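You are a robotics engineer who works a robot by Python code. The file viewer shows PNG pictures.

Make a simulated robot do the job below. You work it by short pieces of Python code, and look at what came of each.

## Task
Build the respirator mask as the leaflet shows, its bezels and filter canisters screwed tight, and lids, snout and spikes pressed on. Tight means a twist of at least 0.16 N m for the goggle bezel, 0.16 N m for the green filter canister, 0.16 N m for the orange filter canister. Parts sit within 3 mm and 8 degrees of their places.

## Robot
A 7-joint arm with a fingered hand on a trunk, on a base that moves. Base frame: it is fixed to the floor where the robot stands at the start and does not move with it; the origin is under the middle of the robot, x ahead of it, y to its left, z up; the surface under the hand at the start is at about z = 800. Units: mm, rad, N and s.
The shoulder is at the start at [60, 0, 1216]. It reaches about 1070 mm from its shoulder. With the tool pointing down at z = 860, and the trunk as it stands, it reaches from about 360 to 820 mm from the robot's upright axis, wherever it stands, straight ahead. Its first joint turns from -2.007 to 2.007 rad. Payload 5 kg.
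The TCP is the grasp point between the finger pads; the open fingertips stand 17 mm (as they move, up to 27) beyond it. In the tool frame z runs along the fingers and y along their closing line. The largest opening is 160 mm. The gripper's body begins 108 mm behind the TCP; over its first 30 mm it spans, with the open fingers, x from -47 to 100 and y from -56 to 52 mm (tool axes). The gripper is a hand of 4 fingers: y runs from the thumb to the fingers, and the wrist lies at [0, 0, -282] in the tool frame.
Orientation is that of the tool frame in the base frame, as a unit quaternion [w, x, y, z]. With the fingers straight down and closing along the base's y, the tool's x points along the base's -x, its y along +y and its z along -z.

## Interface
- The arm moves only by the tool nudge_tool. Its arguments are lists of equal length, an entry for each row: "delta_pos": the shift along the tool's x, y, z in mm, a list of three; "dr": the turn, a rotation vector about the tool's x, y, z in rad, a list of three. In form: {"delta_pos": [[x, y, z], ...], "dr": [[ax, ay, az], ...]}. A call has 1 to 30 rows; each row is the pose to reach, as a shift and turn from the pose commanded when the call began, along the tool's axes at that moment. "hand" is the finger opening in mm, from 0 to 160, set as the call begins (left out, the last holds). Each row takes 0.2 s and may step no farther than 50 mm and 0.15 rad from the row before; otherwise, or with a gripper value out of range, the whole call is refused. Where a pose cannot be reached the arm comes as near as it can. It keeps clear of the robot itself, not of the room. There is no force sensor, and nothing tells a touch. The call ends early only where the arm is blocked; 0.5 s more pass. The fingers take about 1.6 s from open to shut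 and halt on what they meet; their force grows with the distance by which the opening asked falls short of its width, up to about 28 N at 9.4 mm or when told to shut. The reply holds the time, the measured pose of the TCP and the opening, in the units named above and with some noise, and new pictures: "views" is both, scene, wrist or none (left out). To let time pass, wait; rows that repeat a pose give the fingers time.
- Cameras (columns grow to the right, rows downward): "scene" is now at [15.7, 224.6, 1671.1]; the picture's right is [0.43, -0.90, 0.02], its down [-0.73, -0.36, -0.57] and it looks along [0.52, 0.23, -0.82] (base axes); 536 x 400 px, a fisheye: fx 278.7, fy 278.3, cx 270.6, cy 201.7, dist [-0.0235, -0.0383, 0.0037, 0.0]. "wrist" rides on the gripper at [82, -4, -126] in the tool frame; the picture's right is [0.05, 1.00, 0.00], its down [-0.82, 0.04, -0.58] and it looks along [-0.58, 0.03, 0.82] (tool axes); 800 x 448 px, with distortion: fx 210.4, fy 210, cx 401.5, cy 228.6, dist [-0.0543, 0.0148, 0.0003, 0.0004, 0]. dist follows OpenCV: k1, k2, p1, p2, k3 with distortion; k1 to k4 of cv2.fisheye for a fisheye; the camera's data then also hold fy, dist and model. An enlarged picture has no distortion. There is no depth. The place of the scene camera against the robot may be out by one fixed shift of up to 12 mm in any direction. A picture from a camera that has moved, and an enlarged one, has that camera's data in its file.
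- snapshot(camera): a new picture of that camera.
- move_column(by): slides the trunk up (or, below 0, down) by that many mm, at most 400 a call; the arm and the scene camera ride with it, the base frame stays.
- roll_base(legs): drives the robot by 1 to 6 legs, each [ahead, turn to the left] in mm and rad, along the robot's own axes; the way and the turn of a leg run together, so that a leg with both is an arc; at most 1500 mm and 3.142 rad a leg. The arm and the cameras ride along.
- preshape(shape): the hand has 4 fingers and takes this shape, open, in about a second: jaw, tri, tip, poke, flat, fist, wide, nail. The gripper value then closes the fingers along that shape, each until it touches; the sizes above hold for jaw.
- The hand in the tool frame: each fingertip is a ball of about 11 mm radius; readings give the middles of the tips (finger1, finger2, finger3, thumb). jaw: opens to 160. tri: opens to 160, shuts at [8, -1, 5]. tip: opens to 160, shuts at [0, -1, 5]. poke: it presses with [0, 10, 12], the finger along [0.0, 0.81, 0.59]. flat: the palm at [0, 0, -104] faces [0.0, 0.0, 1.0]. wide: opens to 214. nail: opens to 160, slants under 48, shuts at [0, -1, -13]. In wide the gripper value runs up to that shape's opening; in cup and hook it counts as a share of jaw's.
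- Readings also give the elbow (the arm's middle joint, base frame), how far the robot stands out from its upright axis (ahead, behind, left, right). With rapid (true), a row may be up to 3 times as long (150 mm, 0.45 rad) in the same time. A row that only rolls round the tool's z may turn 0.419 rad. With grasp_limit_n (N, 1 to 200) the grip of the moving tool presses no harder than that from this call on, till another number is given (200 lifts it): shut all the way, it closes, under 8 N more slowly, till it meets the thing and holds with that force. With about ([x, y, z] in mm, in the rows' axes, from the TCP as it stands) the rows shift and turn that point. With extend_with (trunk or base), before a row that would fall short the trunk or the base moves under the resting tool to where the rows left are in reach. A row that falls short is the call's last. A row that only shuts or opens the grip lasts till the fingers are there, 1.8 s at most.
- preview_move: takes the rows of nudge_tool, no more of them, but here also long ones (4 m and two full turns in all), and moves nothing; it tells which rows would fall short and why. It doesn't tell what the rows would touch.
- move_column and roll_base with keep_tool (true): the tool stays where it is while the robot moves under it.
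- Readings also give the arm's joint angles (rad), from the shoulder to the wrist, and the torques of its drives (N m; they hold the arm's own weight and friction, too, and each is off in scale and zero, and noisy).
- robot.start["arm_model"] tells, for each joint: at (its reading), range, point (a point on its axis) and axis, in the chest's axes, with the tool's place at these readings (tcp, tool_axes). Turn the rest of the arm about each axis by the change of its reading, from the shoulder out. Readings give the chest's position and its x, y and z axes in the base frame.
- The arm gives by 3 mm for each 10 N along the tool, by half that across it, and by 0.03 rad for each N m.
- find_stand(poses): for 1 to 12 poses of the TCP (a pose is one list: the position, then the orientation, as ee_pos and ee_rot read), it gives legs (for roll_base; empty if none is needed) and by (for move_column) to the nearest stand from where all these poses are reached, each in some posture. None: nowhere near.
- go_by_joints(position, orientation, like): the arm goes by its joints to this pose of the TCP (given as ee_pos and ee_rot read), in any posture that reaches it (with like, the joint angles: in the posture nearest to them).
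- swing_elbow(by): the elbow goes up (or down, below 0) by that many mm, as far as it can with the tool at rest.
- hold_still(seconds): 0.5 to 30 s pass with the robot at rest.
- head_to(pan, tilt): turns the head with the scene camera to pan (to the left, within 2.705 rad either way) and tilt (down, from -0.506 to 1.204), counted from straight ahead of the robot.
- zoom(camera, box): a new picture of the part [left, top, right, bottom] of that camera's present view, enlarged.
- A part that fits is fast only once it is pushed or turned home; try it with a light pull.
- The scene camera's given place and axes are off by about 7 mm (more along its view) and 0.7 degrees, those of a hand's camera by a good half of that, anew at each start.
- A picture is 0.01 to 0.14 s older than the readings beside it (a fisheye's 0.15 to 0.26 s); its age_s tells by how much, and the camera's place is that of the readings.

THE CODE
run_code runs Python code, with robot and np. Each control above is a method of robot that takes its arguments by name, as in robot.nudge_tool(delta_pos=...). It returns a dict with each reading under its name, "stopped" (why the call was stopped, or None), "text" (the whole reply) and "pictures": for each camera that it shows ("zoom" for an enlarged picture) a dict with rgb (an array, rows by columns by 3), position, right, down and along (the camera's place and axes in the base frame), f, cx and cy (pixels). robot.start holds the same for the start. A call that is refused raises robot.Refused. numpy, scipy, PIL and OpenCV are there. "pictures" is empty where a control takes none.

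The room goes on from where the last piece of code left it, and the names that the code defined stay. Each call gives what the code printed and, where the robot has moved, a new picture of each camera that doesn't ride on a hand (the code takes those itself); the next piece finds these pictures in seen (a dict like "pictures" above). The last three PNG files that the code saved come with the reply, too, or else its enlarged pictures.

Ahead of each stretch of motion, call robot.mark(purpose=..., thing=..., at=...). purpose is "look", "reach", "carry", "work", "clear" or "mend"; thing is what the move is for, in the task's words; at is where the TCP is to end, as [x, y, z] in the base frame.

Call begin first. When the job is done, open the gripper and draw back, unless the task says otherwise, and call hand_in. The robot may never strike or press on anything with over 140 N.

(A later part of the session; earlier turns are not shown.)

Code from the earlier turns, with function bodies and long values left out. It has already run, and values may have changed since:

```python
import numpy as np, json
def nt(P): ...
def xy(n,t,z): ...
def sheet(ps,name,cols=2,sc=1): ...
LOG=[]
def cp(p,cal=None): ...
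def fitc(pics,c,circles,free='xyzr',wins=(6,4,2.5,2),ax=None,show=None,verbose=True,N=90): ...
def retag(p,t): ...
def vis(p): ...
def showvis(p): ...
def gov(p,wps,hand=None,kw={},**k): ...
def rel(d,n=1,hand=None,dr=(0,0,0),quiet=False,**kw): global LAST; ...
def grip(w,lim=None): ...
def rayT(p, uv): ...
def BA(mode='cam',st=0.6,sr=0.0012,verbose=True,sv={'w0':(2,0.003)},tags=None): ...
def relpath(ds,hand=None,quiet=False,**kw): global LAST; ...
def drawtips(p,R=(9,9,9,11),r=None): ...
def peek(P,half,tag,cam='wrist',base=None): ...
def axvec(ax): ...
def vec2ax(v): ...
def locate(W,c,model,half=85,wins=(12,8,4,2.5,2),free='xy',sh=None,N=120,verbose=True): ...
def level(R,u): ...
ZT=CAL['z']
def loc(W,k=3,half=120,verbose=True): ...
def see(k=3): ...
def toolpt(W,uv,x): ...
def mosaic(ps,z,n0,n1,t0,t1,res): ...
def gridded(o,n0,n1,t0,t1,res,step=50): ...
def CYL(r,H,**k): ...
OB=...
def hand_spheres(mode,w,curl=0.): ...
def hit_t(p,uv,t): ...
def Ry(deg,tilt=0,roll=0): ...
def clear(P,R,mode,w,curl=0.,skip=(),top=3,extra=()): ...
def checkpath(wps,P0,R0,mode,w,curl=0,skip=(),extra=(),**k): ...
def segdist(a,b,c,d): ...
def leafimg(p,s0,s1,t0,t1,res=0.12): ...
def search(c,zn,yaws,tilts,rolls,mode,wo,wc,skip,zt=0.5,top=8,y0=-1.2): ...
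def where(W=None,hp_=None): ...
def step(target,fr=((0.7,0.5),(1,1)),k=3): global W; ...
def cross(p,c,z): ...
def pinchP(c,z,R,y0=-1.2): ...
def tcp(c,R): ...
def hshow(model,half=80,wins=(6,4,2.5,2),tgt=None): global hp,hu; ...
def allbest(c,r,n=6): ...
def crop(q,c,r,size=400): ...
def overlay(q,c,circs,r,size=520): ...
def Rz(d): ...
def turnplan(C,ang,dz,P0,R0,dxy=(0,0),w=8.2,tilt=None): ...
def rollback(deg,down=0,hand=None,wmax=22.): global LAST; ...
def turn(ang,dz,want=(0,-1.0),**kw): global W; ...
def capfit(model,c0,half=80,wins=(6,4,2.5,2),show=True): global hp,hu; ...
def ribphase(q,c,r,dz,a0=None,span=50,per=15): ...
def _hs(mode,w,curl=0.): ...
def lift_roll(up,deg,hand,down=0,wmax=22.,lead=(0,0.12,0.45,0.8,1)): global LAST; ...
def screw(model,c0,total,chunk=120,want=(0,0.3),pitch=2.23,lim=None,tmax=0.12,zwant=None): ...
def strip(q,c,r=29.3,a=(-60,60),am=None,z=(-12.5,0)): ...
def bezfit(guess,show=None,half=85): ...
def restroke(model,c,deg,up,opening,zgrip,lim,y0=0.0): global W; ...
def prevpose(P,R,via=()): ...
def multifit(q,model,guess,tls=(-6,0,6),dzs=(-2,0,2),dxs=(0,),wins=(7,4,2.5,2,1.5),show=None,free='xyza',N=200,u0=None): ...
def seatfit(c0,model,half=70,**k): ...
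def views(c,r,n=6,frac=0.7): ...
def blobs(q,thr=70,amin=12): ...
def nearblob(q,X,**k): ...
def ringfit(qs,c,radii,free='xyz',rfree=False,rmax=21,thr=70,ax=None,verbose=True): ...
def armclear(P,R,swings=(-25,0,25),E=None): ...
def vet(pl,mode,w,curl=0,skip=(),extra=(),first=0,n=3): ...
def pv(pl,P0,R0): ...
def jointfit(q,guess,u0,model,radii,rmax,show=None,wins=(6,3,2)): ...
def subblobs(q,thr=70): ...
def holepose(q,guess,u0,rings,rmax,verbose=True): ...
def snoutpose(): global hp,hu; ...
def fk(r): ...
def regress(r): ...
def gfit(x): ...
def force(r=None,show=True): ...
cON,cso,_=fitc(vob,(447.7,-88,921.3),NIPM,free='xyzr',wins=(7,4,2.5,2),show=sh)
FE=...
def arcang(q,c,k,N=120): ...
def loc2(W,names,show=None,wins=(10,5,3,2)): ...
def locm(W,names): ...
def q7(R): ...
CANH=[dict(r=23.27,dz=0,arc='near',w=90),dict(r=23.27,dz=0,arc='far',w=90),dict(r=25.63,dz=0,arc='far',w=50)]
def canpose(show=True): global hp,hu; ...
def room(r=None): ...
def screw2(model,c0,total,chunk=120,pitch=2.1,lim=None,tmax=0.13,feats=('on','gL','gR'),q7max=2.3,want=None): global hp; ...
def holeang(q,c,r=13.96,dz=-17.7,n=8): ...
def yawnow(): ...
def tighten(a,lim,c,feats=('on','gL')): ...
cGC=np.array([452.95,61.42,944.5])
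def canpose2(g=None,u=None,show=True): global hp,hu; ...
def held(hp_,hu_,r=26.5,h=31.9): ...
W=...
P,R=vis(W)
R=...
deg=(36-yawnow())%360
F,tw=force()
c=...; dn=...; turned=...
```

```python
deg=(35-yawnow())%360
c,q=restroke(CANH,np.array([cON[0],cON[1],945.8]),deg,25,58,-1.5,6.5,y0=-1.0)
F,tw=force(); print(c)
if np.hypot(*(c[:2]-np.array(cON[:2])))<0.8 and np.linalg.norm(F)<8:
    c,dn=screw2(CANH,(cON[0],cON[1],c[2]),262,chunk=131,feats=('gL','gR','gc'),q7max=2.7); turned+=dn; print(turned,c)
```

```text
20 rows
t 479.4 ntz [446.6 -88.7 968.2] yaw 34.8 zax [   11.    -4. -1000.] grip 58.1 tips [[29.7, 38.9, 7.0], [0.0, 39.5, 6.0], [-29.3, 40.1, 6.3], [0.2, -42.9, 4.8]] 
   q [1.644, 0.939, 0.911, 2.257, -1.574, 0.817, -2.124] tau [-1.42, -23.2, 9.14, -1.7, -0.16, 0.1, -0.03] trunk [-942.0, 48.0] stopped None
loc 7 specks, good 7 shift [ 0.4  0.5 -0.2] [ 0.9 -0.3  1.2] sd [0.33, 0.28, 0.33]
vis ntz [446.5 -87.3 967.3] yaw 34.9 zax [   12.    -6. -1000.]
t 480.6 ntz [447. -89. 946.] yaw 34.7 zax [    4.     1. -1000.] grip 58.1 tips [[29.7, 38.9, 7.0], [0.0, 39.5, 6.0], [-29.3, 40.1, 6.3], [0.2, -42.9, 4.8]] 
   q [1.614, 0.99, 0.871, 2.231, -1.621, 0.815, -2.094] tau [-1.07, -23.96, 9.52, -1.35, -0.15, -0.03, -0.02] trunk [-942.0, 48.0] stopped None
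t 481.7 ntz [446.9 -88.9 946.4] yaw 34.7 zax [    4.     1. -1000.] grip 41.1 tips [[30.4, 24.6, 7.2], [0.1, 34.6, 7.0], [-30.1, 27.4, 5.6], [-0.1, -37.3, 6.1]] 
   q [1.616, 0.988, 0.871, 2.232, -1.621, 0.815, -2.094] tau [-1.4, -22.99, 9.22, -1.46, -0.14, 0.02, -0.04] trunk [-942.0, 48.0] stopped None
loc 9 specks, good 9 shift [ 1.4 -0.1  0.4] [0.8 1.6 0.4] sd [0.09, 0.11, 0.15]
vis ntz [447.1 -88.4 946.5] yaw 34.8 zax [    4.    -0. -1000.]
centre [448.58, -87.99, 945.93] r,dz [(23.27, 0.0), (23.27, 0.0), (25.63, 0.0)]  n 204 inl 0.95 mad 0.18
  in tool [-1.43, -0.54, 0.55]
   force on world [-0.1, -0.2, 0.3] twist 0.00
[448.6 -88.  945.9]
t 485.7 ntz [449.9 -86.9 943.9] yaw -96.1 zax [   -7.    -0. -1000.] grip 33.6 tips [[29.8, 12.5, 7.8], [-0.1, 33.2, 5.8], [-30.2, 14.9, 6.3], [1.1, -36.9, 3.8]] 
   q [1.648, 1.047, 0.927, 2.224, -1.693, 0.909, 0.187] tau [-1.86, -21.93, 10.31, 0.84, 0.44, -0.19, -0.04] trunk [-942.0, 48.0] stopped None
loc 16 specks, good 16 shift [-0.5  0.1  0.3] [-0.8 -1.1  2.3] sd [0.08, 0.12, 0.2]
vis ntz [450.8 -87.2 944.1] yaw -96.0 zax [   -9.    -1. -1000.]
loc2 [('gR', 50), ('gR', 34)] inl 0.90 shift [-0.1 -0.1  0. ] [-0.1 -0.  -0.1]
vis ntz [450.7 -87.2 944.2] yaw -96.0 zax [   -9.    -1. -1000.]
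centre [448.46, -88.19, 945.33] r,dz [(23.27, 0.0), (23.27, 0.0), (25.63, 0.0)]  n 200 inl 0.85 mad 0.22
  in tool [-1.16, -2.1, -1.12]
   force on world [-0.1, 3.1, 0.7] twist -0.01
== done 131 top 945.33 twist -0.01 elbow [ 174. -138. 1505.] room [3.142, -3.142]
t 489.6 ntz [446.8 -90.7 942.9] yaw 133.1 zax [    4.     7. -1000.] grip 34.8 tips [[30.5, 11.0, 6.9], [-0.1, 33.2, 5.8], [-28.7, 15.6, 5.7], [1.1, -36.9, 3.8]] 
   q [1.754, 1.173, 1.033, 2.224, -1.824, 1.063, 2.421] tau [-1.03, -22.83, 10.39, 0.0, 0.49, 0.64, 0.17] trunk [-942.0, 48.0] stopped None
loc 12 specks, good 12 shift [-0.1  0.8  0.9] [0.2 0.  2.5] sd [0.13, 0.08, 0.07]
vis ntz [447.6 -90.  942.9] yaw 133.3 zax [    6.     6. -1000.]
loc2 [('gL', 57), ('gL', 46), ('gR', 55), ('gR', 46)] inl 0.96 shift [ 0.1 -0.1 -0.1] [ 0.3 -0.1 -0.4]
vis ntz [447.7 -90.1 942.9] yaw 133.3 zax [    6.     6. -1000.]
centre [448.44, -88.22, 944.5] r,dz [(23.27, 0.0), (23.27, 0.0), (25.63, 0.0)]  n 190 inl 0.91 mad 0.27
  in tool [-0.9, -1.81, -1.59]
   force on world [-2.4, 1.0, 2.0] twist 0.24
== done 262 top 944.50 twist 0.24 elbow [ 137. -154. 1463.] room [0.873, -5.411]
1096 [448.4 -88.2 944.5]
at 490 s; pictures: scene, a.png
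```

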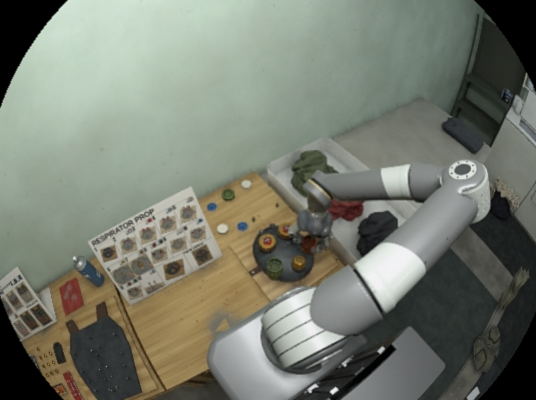

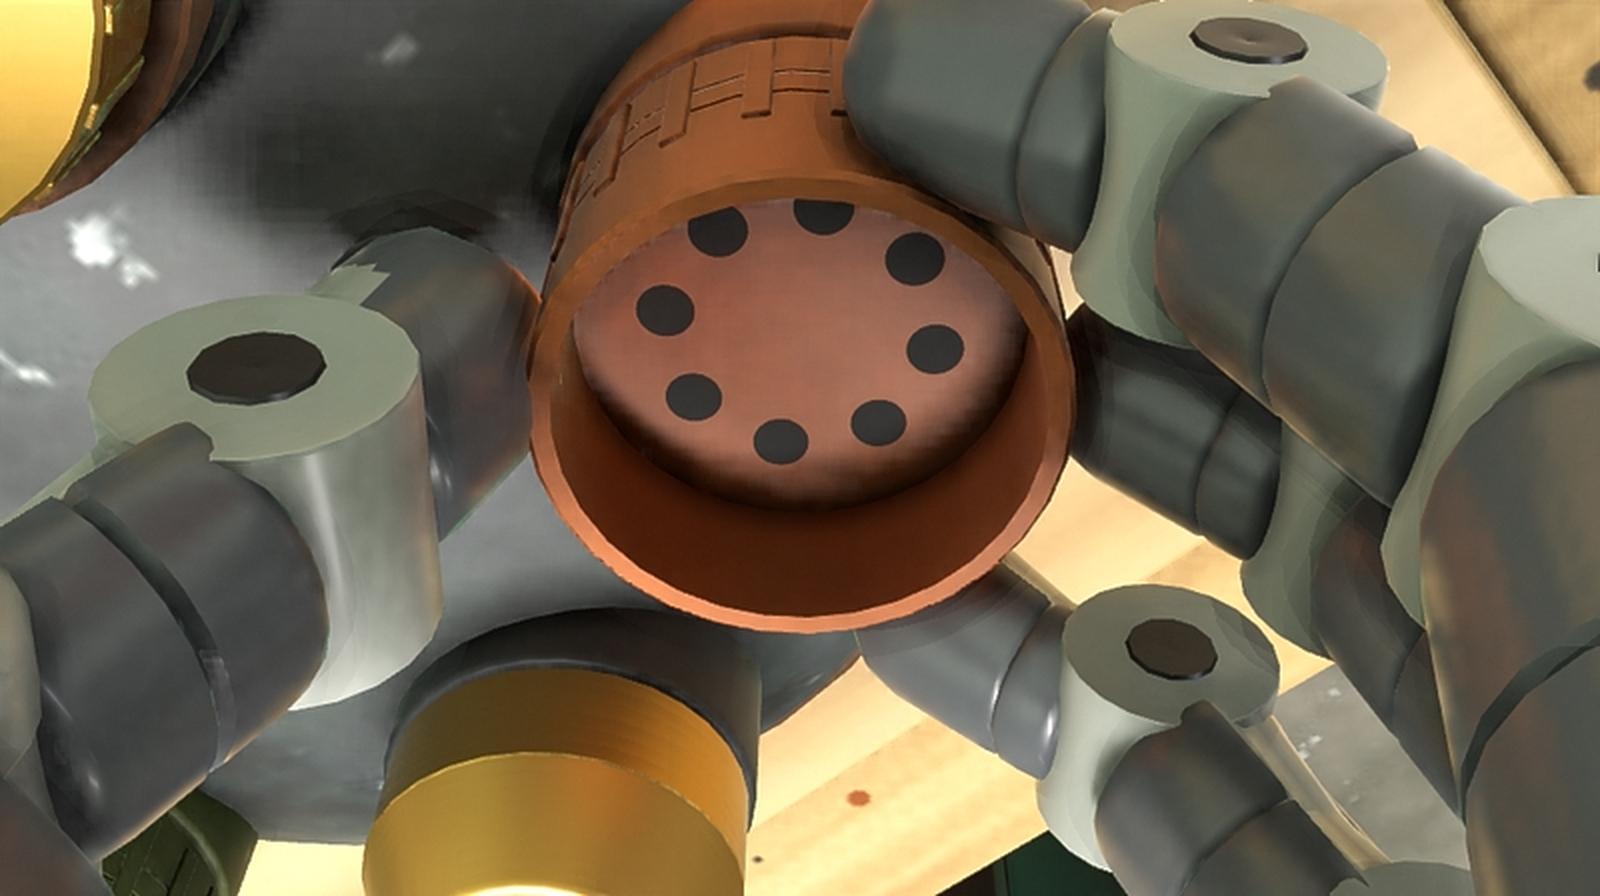

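```python
c=tighten(14,10,c,feats=('gL','gR'))
```

```text
centre [448.45, -88.21, 944.52] r,dz [(23.27, 0.0), (23.27, 0.0), (25.63, 0.0)]  n 183 inl 0.92 mad 0.26
  in tool [-0.9, -1.82, -1.61]
t 490.7 ntz [446.8 -91.2 943. ] yaw 119.8 zax [    8.     7. -1000.] grip 33.9 tips [[30.2, 8.5, 6.0], [-0.1, 33.2, 5.8], [-30.3, 17.6, 7.0], [1.1, -36.9, 3.8]] 
   q [1.772, 1.197, 1.051, 2.225, -1.852, 1.093, 2.646] tau [-0.6, -22.48, 10.54, 0.7, 0.84, 1.07, 0.38] trunk [-942.0, 48.0] stopped None
loc 22 specks, good 22 shift [-0.6  1.5  0.2] [-0.3  0.4 -0.2] sd [0.09, 0.06, 0.1]
vis ntz [447.5 -90.4 943.2] yaw 119.8 zax [    7.     6. -1000.]
loc2 [('gL', 25), ('gL', 31), ('gR', 57), ('gR', 47)] inl 0.92 shift [ 0.1 -0.1 -0.1] [ 0.2 -0.1 -0.4]
vis ntz [447.7 -90.5 943.1] yaw 119.8 zax [    7.     6. -1000.]
centre [448.41, -88.17, 944.48] r,dz [(23.27, 0.0), (23.27, 0.0), (25.63, 0.0)]  n 190 inl 0.95 mad 0.25
  in tool [-1.68, -1.84, -1.39]
   force on world [-3.7, 1.8, 3.5] twist 0.44
== hand turned -13.5, canister -7.8 (holes at 29.4), twist 0.44
at 491 s; pictures: scene, a.png
```

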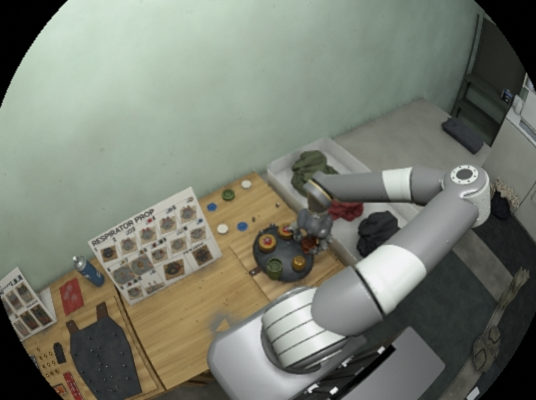

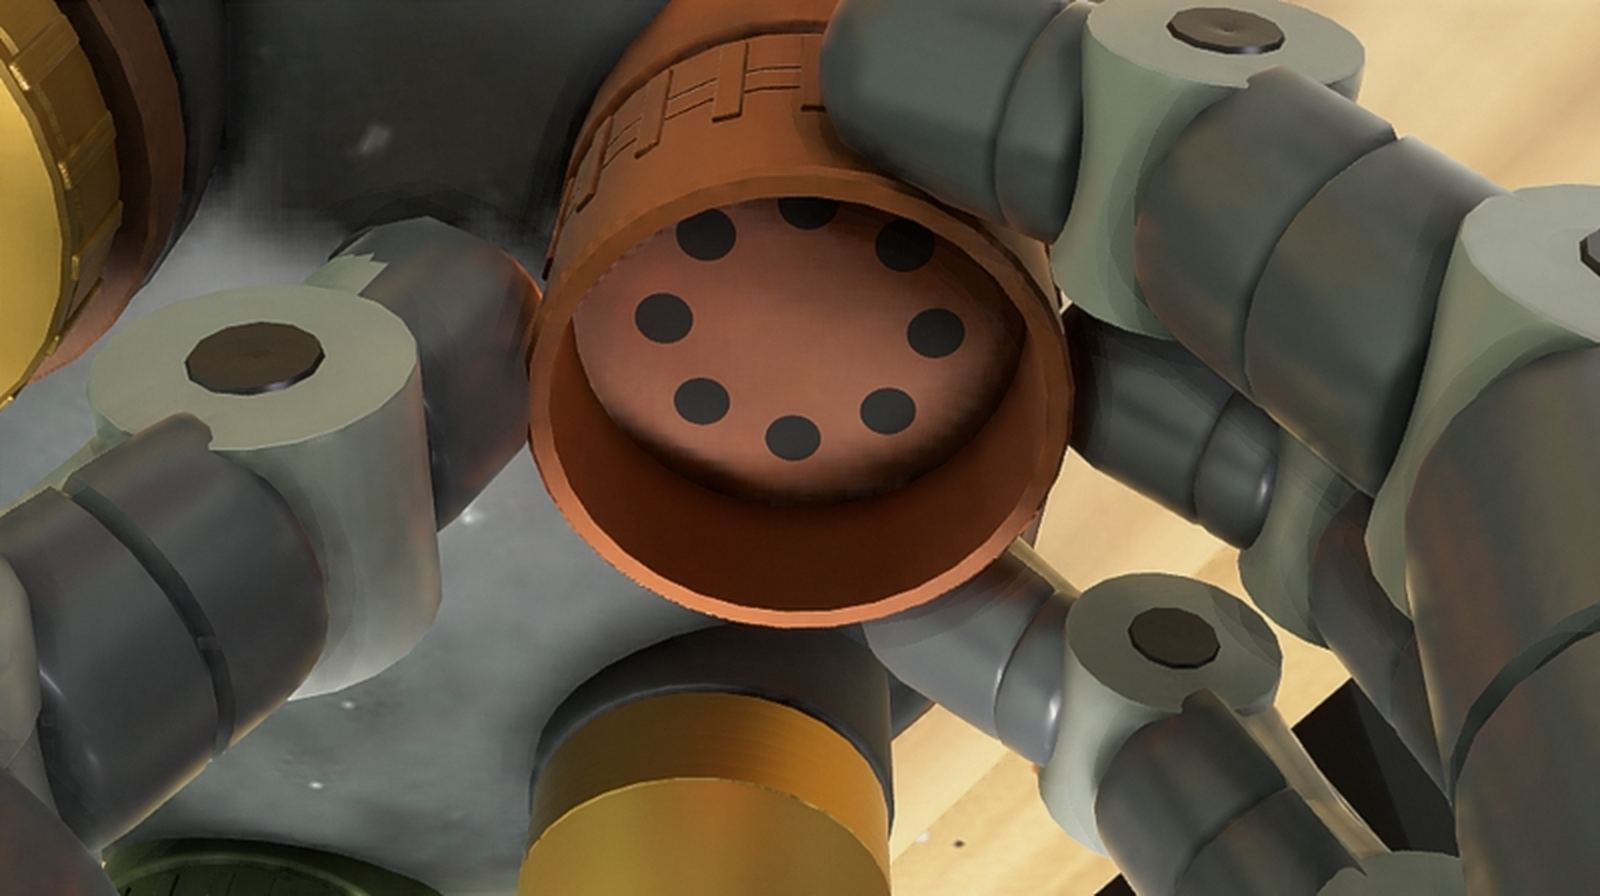

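```python
c=tighten(8,10,c,feats=('gL','gR'))
```

```text
centre [448.41, -88.17, 944.49] r,dz [(23.27, 0.0), (23.27, 0.0), (25.63, 0.0)]  n 192 inl 0.95 mad 0.25
  in tool [-1.67, -1.84, -1.4]
t 491.6 ntz [446.9 -91.  943. ] yaw 111.6 zax [    5.     9. -1000.] grip 33.1 tips [[30.4, 7.5, 5.3], [-0.1, 33.2, 5.8], [-30.4, 17.7, 7.3], [-0.3, -35.1, 4.0]] 
   q [1.773, 1.206, 1.056, 2.22, -1.855, 1.105, 2.777] tau [-0.25, -22.34, 10.36, 0.47, 0.52, 1.09, 0.28] trunk [-942.0, 48.0] stopped None
loc 12 specks, good 12 shift [-0.8  0.8  0.5] [ 0.8 -0.6  0.7] sd [0.12, 0.07, 0.07]
vis ntz [447.9 -90.8 942.5] yaw 111.9 zax [    6.     8. -1000.]
loc2 [('gL', 13), ('gL', 18), ('gR', 57), ('gR', 34)] inl 0.92 shift [ 0.  -0.2 -0. ] [ 0.3 -0.1 -0.4]
vis ntz [447.9 -90.9 942.5] yaw 111.9 zax [    6.     8. -1000.]
centre [448.42, -88.13, 944.4] r,dz [(23.27, 0.0), (23.27, 0.0), (25.63, 0.0)]  n 188 inl 0.93 mad 0.23
  in tool [-2.41, -1.51, -1.89]
   force on world [-3.8, 0.7, 2.4] twist 0.33
== hand turned -7.9, canister -0.9 (holes at 28.5), twist 0.33
at 492 s; pictures: scene, a.png
```

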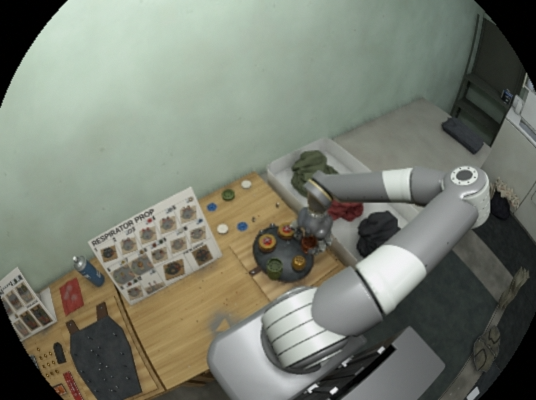

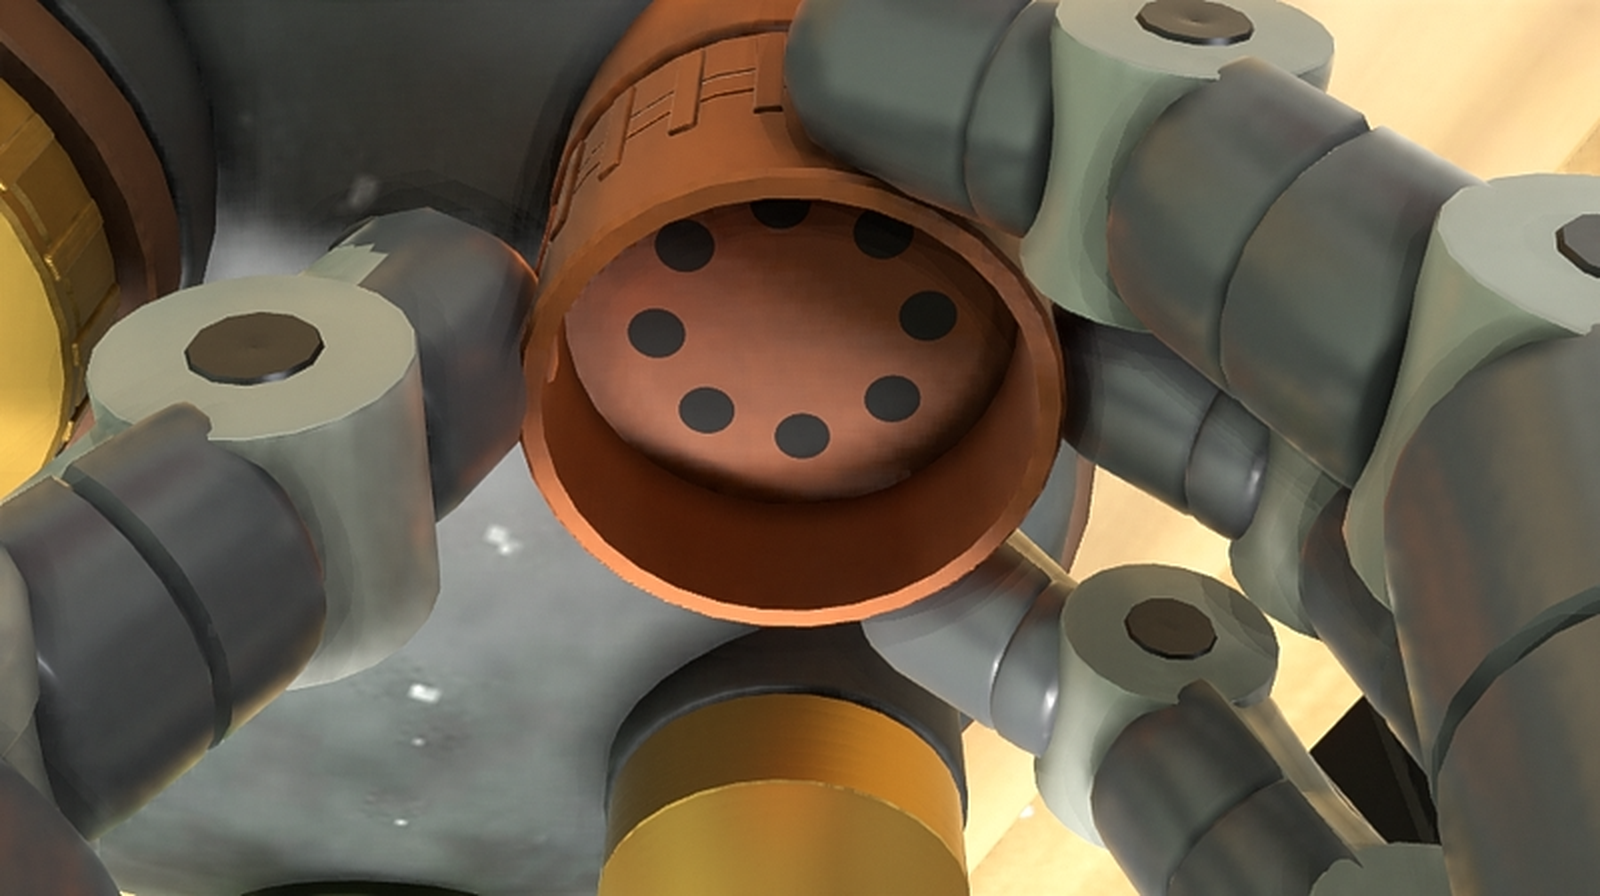

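```python
cOC=np.array([448.5,-88.18,944.5]); HO=28.5; OB['ocan']=[448.5,-88.2,26.5,944.5]; FE.pop('on',None); FE['oc']=(cOC.copy(),CANH,28)
last=None
for r in LOG:
    try:
        tp=np.array(r['fingertips']); P=np.array(r['ee_pos']); 
        if tp[0][1]>80 and tp[1][1]<60:
            key=(round(r['gripper']/3) if 'gripper' in r else 0)
            s=(round(tp[1][1]/2),round(tp[3][1]/2))
            if s!=last: print(round(r['time'],1) if 'time' in r else '',nt(P).round(1),tp[1],tp[3],tp[0]); last=s
    except Exception as e: print('err',e,list(r.keys())); break
```

```text
 [ 714.9   10.1 1008.4] [-0.4 46.8  6. ] [ -0.1 -52.8   3.8] [ 30.3 124.  -14.8]
 [792.6  34.6 893.3] [ 0.1 48.9  5.9] [ -0.4 -51.9   4.1] [ 29.9 124.1 -14.9]
 [791.9  31.  857.5] [ 0.1 50.7  4.9] [ -0.4 -51.9   4.1] [ 29.9 124.1 -14.9]
 [791.4  31.7 858.7] [-0.2 48.8  7.1] [ -0.4 -51.9   4.1] [ 29.9 124.1 -14.9]
 [791.5  31.9 856.8] [ -0.5   7.8 -11.8] [  0.  -11.8 -12.4] [ 29.9 124.1 -14.9]
 [789.2  31.7 883.9] [-0.1 39.2 -3.1] [  0.3 -39.   -4.6] [ 29.9 124.3 -13.9]
 [792.   29.5 859.4] [ 0.2 48.8  5.9] [ -0.8 -56.    4.9] [ 30.2 125.6 -15.2]
 [792.5  29.7 861.2] [-0.1 32.2  6.1] [ -0.2 -41.9   3.5] [ 30.8 112.5  -5.1]
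 [792.   29.  875.3] [-0.2 28.1  6.2] [ -0.2 -38.8   3.9] [ 30.  115.5  -8.2]
 [791.7  28.3 900.8] [ 0.1 35.   6.7] [ -0.1 -36.9   5.3] [ 29.4 125.4 -15.3]
 [799.8  21.9 870.9] [ 0.1 40.4 -3.4] [  0.  -51.1   4.3] [ 29.4 125.4 -15.3]
 [799.   21.1 849.8] [ 0.1 41.4 -3.2] [ -0.7 -42.   -5.9] [ 29.4 125.4 -15.3]
 [798.9  22.6 850.2] [-0.2 36.9 -7.1] [  0.4 -39.7  -9.4] [ 29.4 123.2 -13.6]
 [541.4  28.5 937. ] [-0.2 40.6 -1.9] [  0.2 -41.6  -5.7] [ 30.  123.5 -13.9]
 [ 787.1 -121.3  850.2] [-0.3 41.3 -2.1] [  0.2 -41.6  -5.7] [ 30.2 124.1 -15.1]
 [ 786.7 -121.2  850.1] [ 0.1 39.6 -3.2] [ -0.7 -37.3  -8.3] [ 30.5 122.1 -13.5]
 [ 787.5 -122.1  869.6] [-0.8 36.2 -5.2] [ -0.5 -39.2  -7.8] [30.4 97.   3.8]
 [541.3 -59.2 939.7] [-0.4 40.1 -3.3] [ -0.6 -41.6  -4.7] [ 29.4 114.7  -7. ]
 [792.9 111.4 863.3] [ -0.5  33.8 -11.9] [  0.4 -36.9 -14.1] [ 29.4 125.6 -15.5]
 [795.2 115.  840.5] [ -0.4  27.6 -11.6] [  0.5 -30.9 -13.8] [ 30.1 120.8 -10.7]
 [538.  -59.  942.5] [ -0.2  33.8 -11.8] [ -0.2 -35.8 -14.2] [ 30.3 122.5 -14. ]
 [474.9 560.8 843. ] [  0.1  27.3 -12.5] [ -0.3 -31.7 -13.9] [ 30.7 113.3  -5.3]
 [540.2  27.5 948.1] [  0.   26.6 -12.2] [ -0.3 -31.7 -13.9] [30.1 99.3  3.3]
 [543.5  25.  941.8] [  0.4  32.  -12.5] [  0.3 -35.3 -13. ] [ 30.  121.6 -12.3]
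 [704.1 -85.1 860.7] [ -0.3  21.  -11.9] [  0.8 -24.9 -14.1] [ 30.7 124.8 -15.6]
 [701.9 -86.4 843.3] [  0.   15.3 -12.6] [  0.  -19.6 -13. ] [ 30.3 121.4 -12.2]
 [538.6 -62.2 940.9] [  0.7  18.9 -12. ] [  0.5 -24.6 -14.5] [ 29.9 109.6  -4.2]
 [595.9 193.4 860.6] [ -0.5  20.7 -11.1] [  0.  -21.9 -13.7] [ 30.2 124.2 -15. ]
 [595.5 192.  843.8] [  0.2  15.8 -11.8] [  0.4 -18.  -14.1] [ 29.6 122.2 -11.6]
 [589.8 189.6 872.1] [  0.1  15.3 -11.9] [  0.4 -19.4 -13.9] [30.5 95.9  3.8]
 [540.2  25.8 942.5] [ -0.2  19.6 -11.5] [  0.2 -22.6 -13.8] [ 29.9 120.2 -10.6]
 [545.  314.8 864.3] [ 0.6 43.3  2.5] [ -0.1 -60.9   4.2] [ 29.8 124.6 -15.4]
 [544.9 315.8 851.5] [-0.3 39.4 -1.3] [ -0.3 -41.9  -3.7] [ 29.8 124.6 -15.4]
 [545.3 315.1 851.1] [-0.1 35.1 -8.3] [  0.  -39.7  -5.7] [ 30.  112.7  -4.6]
 [538.9 -59.8 952.8] [-0.1 42.3 -0.9] [  0.1 -44.9  -2.1] [ 30.1 121.9 -13.5]
 [539.9 -59.5 941.3] [-0.2 36.3 -8.3] [ -0.2 -40.2  -6. ] [ 29.2 107.7  -1.9]
 [538.5 -57.6 956. ] [ 0.2 42.8  1.4] [  0.2 -44.8  -1.6] [ 29.8 123.8 -15. ]
 [521.1 198.6 849.8] [ 0.2 41.  -2.8] [ -0.1 -41.8  -4.8] [ 30.1 124.3 -14.8]
 [521.2 198.6 850. ] [  0.2  32.6 -11.2] [ -0.7 -37.6 -13.4] [ 30.1 124.3 -14.8]
 [540.8  28.8 951. ] [ -0.1  32.5 -11. ] [  0.6 -37.  -12.4] [30.  94.7  5.1]
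 [543.   27.2 949.2] [ -0.1  32.5 -11. ] [  0.2 -38.2 -13.3] [30.  94.7  5.1]
 [541.5  24.1 958.5] [ 0.  42.3 -0.1] [  0.1 -45.2  -1.5] [ 30.  122.6 -12.5]
 [793.2 -43.2 856.8] [  0.2  20.4 -12.6] [ -0.7 -28.5 -14.7] [ 30.  125.1 -14.3]
 [791.2 -41.6 843.3] [ -0.1  20.3 -12.5] [ -0.3 -23.7 -14.7] [ 29.8 123.4 -12.6]
 [791.6 -42.5 846.4] [  0.4  12.6 -13.2] [ -0.4 -16.1 -15.4] [ 29.5 113.7  -5.5]
 [791.9 -42.1 870.4] [  0.3  13.2 -11.7] [  0.  -15.5 -14.2] [ 30.7 100.    2.6]
 [412.9 -13.5 927.8] [  0.4  21.1 -12. ] [  0.  -23.9 -14. ] [ 30.  123.9 -12.7]
 [872.2  78.2 935.8] [  0.1  23.3 -11.8] [  0.  -24.6 -14.1] [ 30.  123.9 -12.7]
at 492 s; pictures: none, as the robot has not moved
```

```python
def srch(c,zn,yaws,tilts,rolls,wo,wc,skip,top=10,zt=0.5): search(c,zn,yaws,tilts,rolls,'nail',wo,wc,skip,zt=zt,top=top)
print('white1'); srch((883.4,-107.6),ZT+8.5,range(-250,91,10),(0,4,7),(0,),54,44,('white1',))
print('white2'); srch((740.5,104.9),ZT+8.5,range(-250,91,10),(0,),(0,),54,44,('white2',),top=14)
print('green'); srch(cGC,945.5,range(-200,131,15),(0,),(0,),54,44,('gcan',),top=16)
print('orange'); srch(cOC,945.5,range(-250,70,15),(0,),(0,),54,44,('ocan',),top=16)
```

```text
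white1
(40, 7, 0, [('thumb/wall', -2.1), ('thumb/wall', -1.1), ('spare/glid', -3.9)])
(40, 4, 0, [('thumb/wall', -4.3), ('thumb/wall', -3.3), ('spare/glid', -3.8)])
(40, 0, 0, [('thumb/wall', -7.3), ('thumb/wall', -6.2), ('thumb/wall', -6.2)])
(10, 7, 0, [('spare/glid', -0.9), ('spare/glid', -9.8), ('spare/glid', -10.3)])
(20, 7, 0, [('spare/glid', -0.7), ('spare/glid', -9.8), ('spare/glid', -10.3)])
(30, 7, 0, [('spare/glid', 6.0), ('spare/glid', -8.8), ('spare/glid', -10.3)])
(10, 4, 0, [('spare/glid', -2.1), ('spare/glid', -11.3), ('spare/glid', -11.9)])
(20, 4, 0, [('spare/glid', -2.2), ('spare/glid', -11.3), ('spare/glid', -11.9)])
(30, 4, 0, [('palm/wall', 2.9), ('spare/glid', -9.2), ('spare/glid', -11.9)])
(50, 7, 0, [('thumb/wall', -11.8), ('thumb/wall', -10.6), ('thumb/wall', -10.6)])
white2
(-170, 0, 0, [('palm/leaflet', 6.0), ('palm/leaflet', 6.0), ('spare/blue2', 5.0)])
(-160, 0, 0, [('palm/leaflet', 4.4), ('palm/leaflet', 4.4), ('palm/leaflet', 0.8)])
(-100, 0, 0, [('palm/leaflet', 0.6), ('palm/leaflet', 0.6), ('palm/leaflet', 0.1)])
(0, 0, 0, [('sparenail/wedge', -1.3), ('palm/leaflet', -1.0), ('spare/leaflet', -2.1)])
(-60, 0, 0, [('cam/leaflet', -2.7), ('cam/leaflet', -2.7), ('palm/leaflet', 0.1)])
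(-190, 0, 0, [('palm/leaflet', -3.1), ('palm/leaflet', -3.1), ('palm/leaflet', -2.8)])
(-110, 0, 0, [('palm/leaflet', -3.8), ('palm/leaflet', -3.8), ('palm/leaflet', -3.4)])
(-150, 0, 0, [('palm/leaflet', -0.7), ('palm/leaflet', -0.7), ('palm/leaflet', -4.0)])
(-50, 0, 0, [('palm/leaflet', -1.6), ('palm/leaflet', -1.6), ('palm/leaflet', -5.1)])
(-10, 0, 0, [('palm/leaflet', -5.5), ('palm/leaflet', -5.5), ('palm/leaflet', -5.1)])
(-200, 0, 0, [('palm/leaflet', -6.2), ('palm/leaflet', -6.2), ('palm/leaflet', -6.2)])
(10, 0, 0, [('spare/leaflet', -6.3), ('spare/leaflet', -4.3), ('spare/leaflet', -6.2)])
(-120, 0, 0, [('palm/leaflet', -6.6), ('palm/leaflet', -6.6), ('palm/leaflet', -6.8)])
(-140, 0, 0, [('palm/leaflet', -4.7), ('palm/leaflet', -4.7), ('palm/leaflet', -7.3)])
green
(25, 0, 0, [('thumbnail/dome', 24.8), ('thumbnail/gnip', 25.9), ('thumbnail/gnip', 34.5)])
(10, 0, 0, [('thumb/snt3', 23.5), ('thumb/snt3', 23.7), ('thumb/snt3', 29.3)])
(100, 0, 0, [('thumb/gL', 19.4), ('thumb/gL', 19.9), ('thumb/gL', 27.1)])
(40, 0, 0, [('thumb/gL', 17.9), ('thumb/gL', 18.4), ('thumb/gL', 25.9)])
(-50, 0, 0, [('thumb/snt3', 12.4), ('thumb/snt3', 12.9), ('thumb/snt3', 20.3)])
(-5, 0, 0, [('thumb/snt3', 12.2), ('thumb/snt3', 12.8), ('thumb/snt3', 20.2)])
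(85, 0, 0, [('thumb/gL', 12.0), ('thumb/gL', 12.6), ('thumb/gL', 21.3)])
(55, 0, 0, [('thumb/gL', 11.3), ('thumb/gL', 11.9), ('thumb/gL', 20.8)])
(-65, 0, 0, [('thumb/snt3', 23.7), ('spare/gL', 20.2), ('spare/gL', 10.7)])
(70, 0, 0, [('thumb/gL', 9.6), ('thumb/gL', 10.2), ('thumb/gL', 19.5)])
(115, 0, 0, [('finger/snt3', 25.7), ('spare/snt3', 19.1), ('spare/snt2', 8.7)])
(-35, 0, 0, [('thumb/snt3', 6.2), ('thumb/snt3', 6.8), ('thumb/snt3', 15.7)])
(-20, 0, 0, [('thumb/snt3', 6.1), ('thumb/snt3', 6.8), ('thumb/snt3', 15.6)])
(-170, 0, 0, [('spare/ocan', 6.0), ('spare/ocan', 0.4), ('spare/snt2', 8.4)])
(-155, 0, 0, [('spare/gRx', 4.3), ('spare/gR', -1.4), ('sparenail/gR', 6.8)])
(-200, 0, 0, [('spare/ocan', 6.0), ('spare/ocan', 0.5), ('spare/snt3', -3.1)])
orange
(-205, 0, 0, [('thumbnail/dome', 24.8), ('thumbnail/onip', 25.9), ('thumbnail/onip', 34.6)])
(-190, 0, 0, [('thumb/snt3', 20.7), ('thumb/snt3', 21.0), ('thumb/snt3', 27.0)])
(-220, 0, 0, [('thumb/gR', 20.2), ('thumb/gR', 20.6), ('thumb/gR', 27.8)])
(-130, 0, 0, [('thumb/snt3', 14.8), ('thumb/snt3', 15.3), ('thumb/snt3', 22.2)])
(65, 0, 0, [('thumbnail/oboss', 26.4), ('spare/snt3', 22.9), ('spare/snt2', 12.9)])
(-235, 0, 0, [('thumb/gR', 12.5), ('thumb/gR', 13.1), ('thumb/gR', 21.7)])
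(-175, 0, 0, [('thumb/snt3', 10.4), ('thumb/snt3', 11.0), ('thumb/snt3', 18.8)])
(-250, 0, 0, [('thumb/gR', 9.9), ('thumb/gR', 10.4), ('thumb/gR', 19.7)])
(-145, 0, 0, [('thumb/snt3', 7.1), ('thumb/snt3', 7.8), ('thumb/snt3', 16.4)])
(-160, 0, 0, [('thumb/snt3', 5.7), ('thumb/snt3', 6.4), ('thumb/snt3', 15.3)])
(-115, 0, 0, [('thumbnail/oboss', 26.5), ('spare/gR', 15.7), ('spare/gR', 5.7)])
(-10, 0, 0, [('spare/gcan', 6.0), ('spare/gcan', 2.3), ('spare/snt3', 4.5)])
(20, 0, 0, [('spare/gcan', 6.1), ('spare/gcan', 2.4), ('spare/snt3', 0.6)])
(-25, 0, 0, [('spare/gLx', 3.9), ('spare/gL', -2.1), ('sparenail/gL', 5.4)])
(-70, 0, 0, [('spare/gR', 9.6), ('spare/gR', -2.0), ('spare/gR', -2.9)])
(-40, 0, 0, [('spare/gL', 7.3), ('spare/gR', 1.3), ('spare/gR', -2.9)])
at 492 s; pictures: none, as the robot has not moved
```

```python
ims=[]
for nm,c,r in (('blue1',(871,83,843),24),('blue2',(708,31,843),24),('sp1',(706,-25,850),16),('sp2',(704,-148,850),16)):
    vs=views(np.array(c,float),r,n=4,frac=0.95)
    for q in vs[:3]: ims.append(overlay(q,np.array(c,float),[(r if nm[0]=='b' else 8.5,ZT+(3 if nm[0]=='b' else 0))],r+4,size=400))
    for _ in range(3-len(vs[:3])): ims.append(np.zeros((400,400,3),np.uint8))
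sheet(ims,'a.png',cols=3)
```

```text
[(388, 'w107', [786.0, 37.0, 1058.0]), (367, 'w22', [888.0, 110.0, 987.0]), (286, 'w99', [702.0, -34.0, 1023.0]), (140, 'w3', [720.0, -12.0, 1024.0])]
[(327, 'w16', [704.0, -124.0, 999.0]), (297, 'w19', [529.0, 29.0, 1086.0]), (271, 'w5', [718.0, -11.0, 988.0]), (271, 'w4', [719.0, -12.0, 988.0])]
[(354, 'w99', [702.0, -34.0, 1023.0]), (290, 'w16', [704.0, -124.0, 999.0]), (285, 'w35', [765.0, -18.0, 988.0]), (132, 'w57', [479.0, -0.0, 1074.0])]
[(316, 'w16', [704.0, -124.0, 999.0]), (305, 'w99', [702.0, -34.0, 1023.0]), (205, 'w35', [765.0, -18.0, 988.0]), (125, 'w2', [634.0, -10.0, 1140.0])]
at 492 s; pictures: a.png
```

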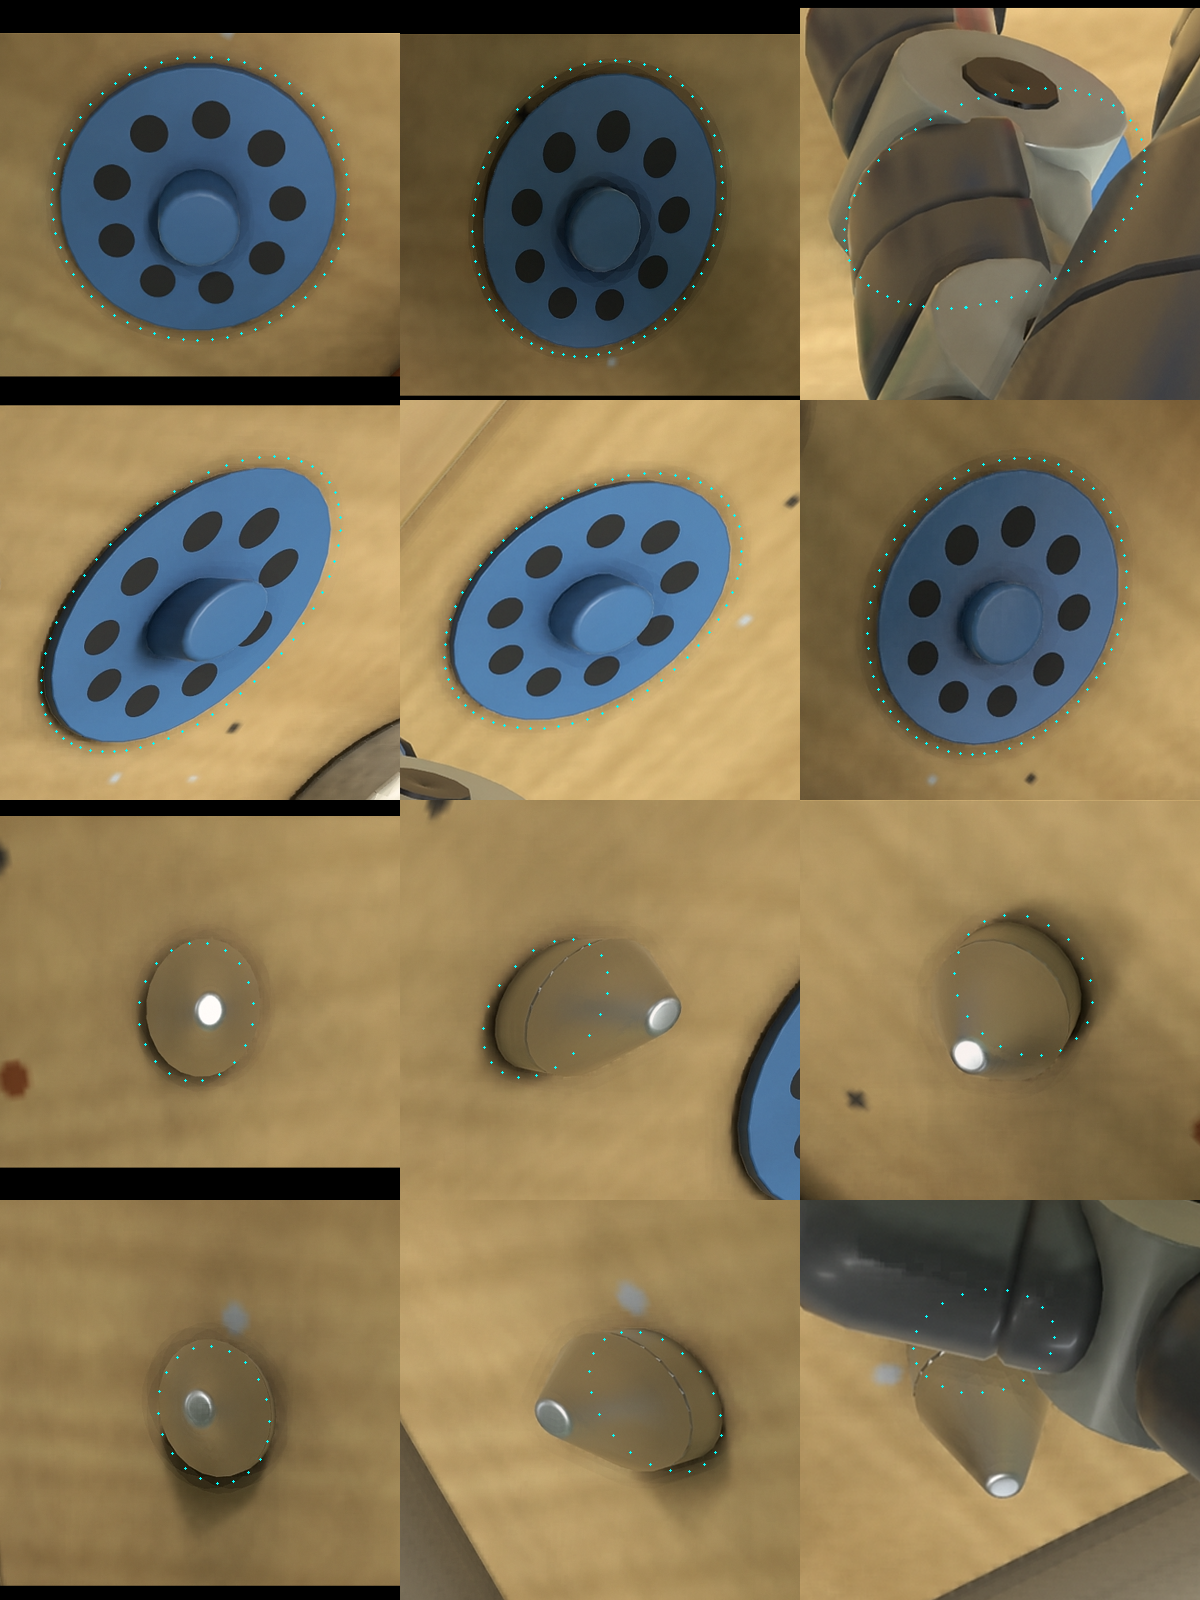

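```python
def srch2(c,zn,yaws,tilts,rolls,wo,wc,skip,zt=0.5,top=10,y0=-1.2,pen=0.15,mode='nail'):
    res=[]
    for y in yaws:
        for tl in tilts:
            for ro in rolls:
                R=Ry(y,tl,ro); P=xy(c[0],c[1],zn)-R@np.array([0,y0,zt])
                a=clear(P,R,mode,wo,0,skip=skip,top=1)
                if a[0][1]<0: continue
                a+=clear(P,R,mode,wc,0.3,skip=skip+('table',),top=1)+clear(P+[0,0,12],R,mode,wc,0.65,skip=skip+('table',),top=1)+clear(P+[0,0,28],R,mode,wc,1,skip=skip+('table',),top=1)
                res.append((min(min(x[1] for x in a),14)-pen*(abs(tl)+1.5*abs(ro)),y,tl,ro,a))
    for r_ in sorted(res,key=lambda x:-x[0])[:top]: print(r_[1:])
print('white1'); srch2((883.4,-107.6),ZT+8.5,range(25,56,5),(4,7,10,13),(-5,-3,0,3),54,44,('white1',))
print('white2'); srch2((740.5,104.9),ZT+8.5,range(-200,-150,10),(-4,0,4,8),(-4,-2,0),54,44,('white2',))
BL=[dict(r=22.4,dz=0,arc='far',w=80),dict(r=6.6,dz=9,arc='far',w=80,fz=True)]
for nm,c,ids in (('blue1',(871,83,841.6),(0,1)),('blue2',(708,31,841.6),(0,1,2,3))):
    vs=views(np.array(c,float),24,n=4,frac=0.95); vs=[vs[i] for i in ids]; sh=[]
    cc,cs,_=fitc(vs,c,BL,free='xyzr',wins=(10,6,3,2),show=sh); print(nm,cc,cs)
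    sheet(sh,nm+'.png',cols=2)
```

```text
white1
(35, 13, 3, [('thumb/wall', 5.5), ('thumb/wall', 6.5), ('thumb/wall', 6.5), ('thumb/wall', 6.5)])
(35, 10, 3, [('thumb/wall', 3.3), ('thumb/wall', 4.3), ('thumb/wall', 4.3), ('thumb/wall', 4.3)])
(30, 13, 3, [('thumb/wall', 11.6), ('spare/glid', 3.6), ('spare/glid', 6.8), ('thumb/wall', 12.5)])
(35, 13, 0, [('spare/table', 6.4), ('spare/glid', 5.1), ('spare/glid', 2.6), ('thumb/wall', 8.9)])
(40, 13, 0, [('thumb/wall', 2.2), ('thumb/wall', 3.3), ('thumb/wall', 3.3), ('thumb/wall', 3.3)])
(30, 10, 3, [('thumb/wall', 9.3), ('spare/glid', 2.0), ('spare/glid', 5.4), ('thumb/wall', 10.2)])
(35, 10, 0, [('thumb/wall', 5.6), ('spare/glid', 4.1), ('spare/glid', 1.1), ('thumb/wall', 6.5)])
(35, 7, 3, [('thumb/wall', 1.2), ('thumb/wall', 2.1), ('thumb/wall', 2.1), ('thumb/wall', 2.1)])
(40, 10, -3, [('spare/table', 1.6), ('thumb/wall', 3.6), ('spare/glid', 3.4), ('thumb/wall', 3.6)])
(25, 13, 3, [('spare/glid', 9.5), ('spare/glid', 1.9), ('spare/glid', 6.8), ('spare/glid', 15.7)])
white2
(-170, 4, -2, [('spare/table', 7.0), ('spare/sp1', 8.4), ('palm/leaflet', 8.3), ('palm/leaflet', 8.8)])
(-170, 0, -2, [('spare/sp1', 6.7), ('spare/sp1', 8.0), ('palm/leaflet', 9.6), ('palm/leaflet', 4.9)])
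(-170, 0, -4, [('spare/table', 4.7), ('spare/sp1', 7.9), ('spare/sp1', 11.7), ('thumb/leaflet', 6.5)])
(-170, 4, 0, [('palm/leaflet', 3.8), ('palm/leaflet', 3.8), ('palm/leaflet', 4.1), ('palm/leaflet', 4.7)])
(-170, 8, -2, [('spare/table', 4.8), ('palm/leaflet', 6.9), ('palm/leaflet', 6.4), ('palm/leaflet', 6.3)])
(-160, 8, -2, [('spare/table', 4.8), ('palm/leaflet', 8.5), ('palm/leaflet', 8.5), ('thumb/leaflet', 6.8)])
(-160, 8, 0, [('wrist/leaflet', 3.0), ('wrist/leaflet', 3.0), ('wrist/leaflet', 3.6), ('palm/leaflet', 3.8)])
(-170, -4, -2, [('spare/sp1', 5.4), ('spare/sp1', 7.7), ('palm/leaflet', 6.2), ('thumb/leaflet', 2.4)])
(-160, 4, -2, [('spare/table', 7.0), ('palm/leaflet', 12.6), ('palm/leaflet', 8.3), ('palm/leaflet', 2.2)])
(-170, 4, -4, [('spare/table', 2.6), ('spare/sp1', 8.1), ('spare/sp1', 11.5), ('thumb/leaflet', 10.8)])
[(387, 'w107', [786.0, 37.0, 1058.0]), (364, 'w22', [888.0, 110.0, 987.0]), (285, 'w99', [702.0, -34.0, 1023.0]), (140, 'w3', [720.0, -12.0, 1024.0])]
centre [870.97, 82.6, 841.66] r,dz [(22.28, 0.0), (6.46, 7.79)]  n 159 inl 0.99 mad 0.26
blue1 [871.   82.6 841.7] [{'r': np.float64(22.28338086021411), 'dz': 0, 'arc': 'far', 'w': 80}, {'r': np.float64(6.460675492042103), 'dz': np.float64(7.787405594366691), 'arc': 'far', 'w': 80, 'fz': True}]
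[(324, 'w16', [704.0, -124.0, 999.0]), (295, 'w19', [529.0, 29.0, 1086.0]), (269, 'w5', [718.0, -11.0, 988.0]), (269, 'w4', [719.0, -12.0, 988.0])]
centre [707.73, 31.0, 841.58] r,dz [(22.35, 0.0), (5.66, 8.8)]  n 285 inl 0.88 mad 0.26
blue2 [707.7  31.  841.6] [{'r': np.float64(22.353833487374096), 'dz': 0, 'arc': 'far', 'w': 80}, {'r': np.float64(5.659821330002907), 'dz': np.float64(8.797597637358187), 'arc': 'far', 'w': 80, 'fz': True}]
at 492 s; pictures: blue1.png, blue2.png
```

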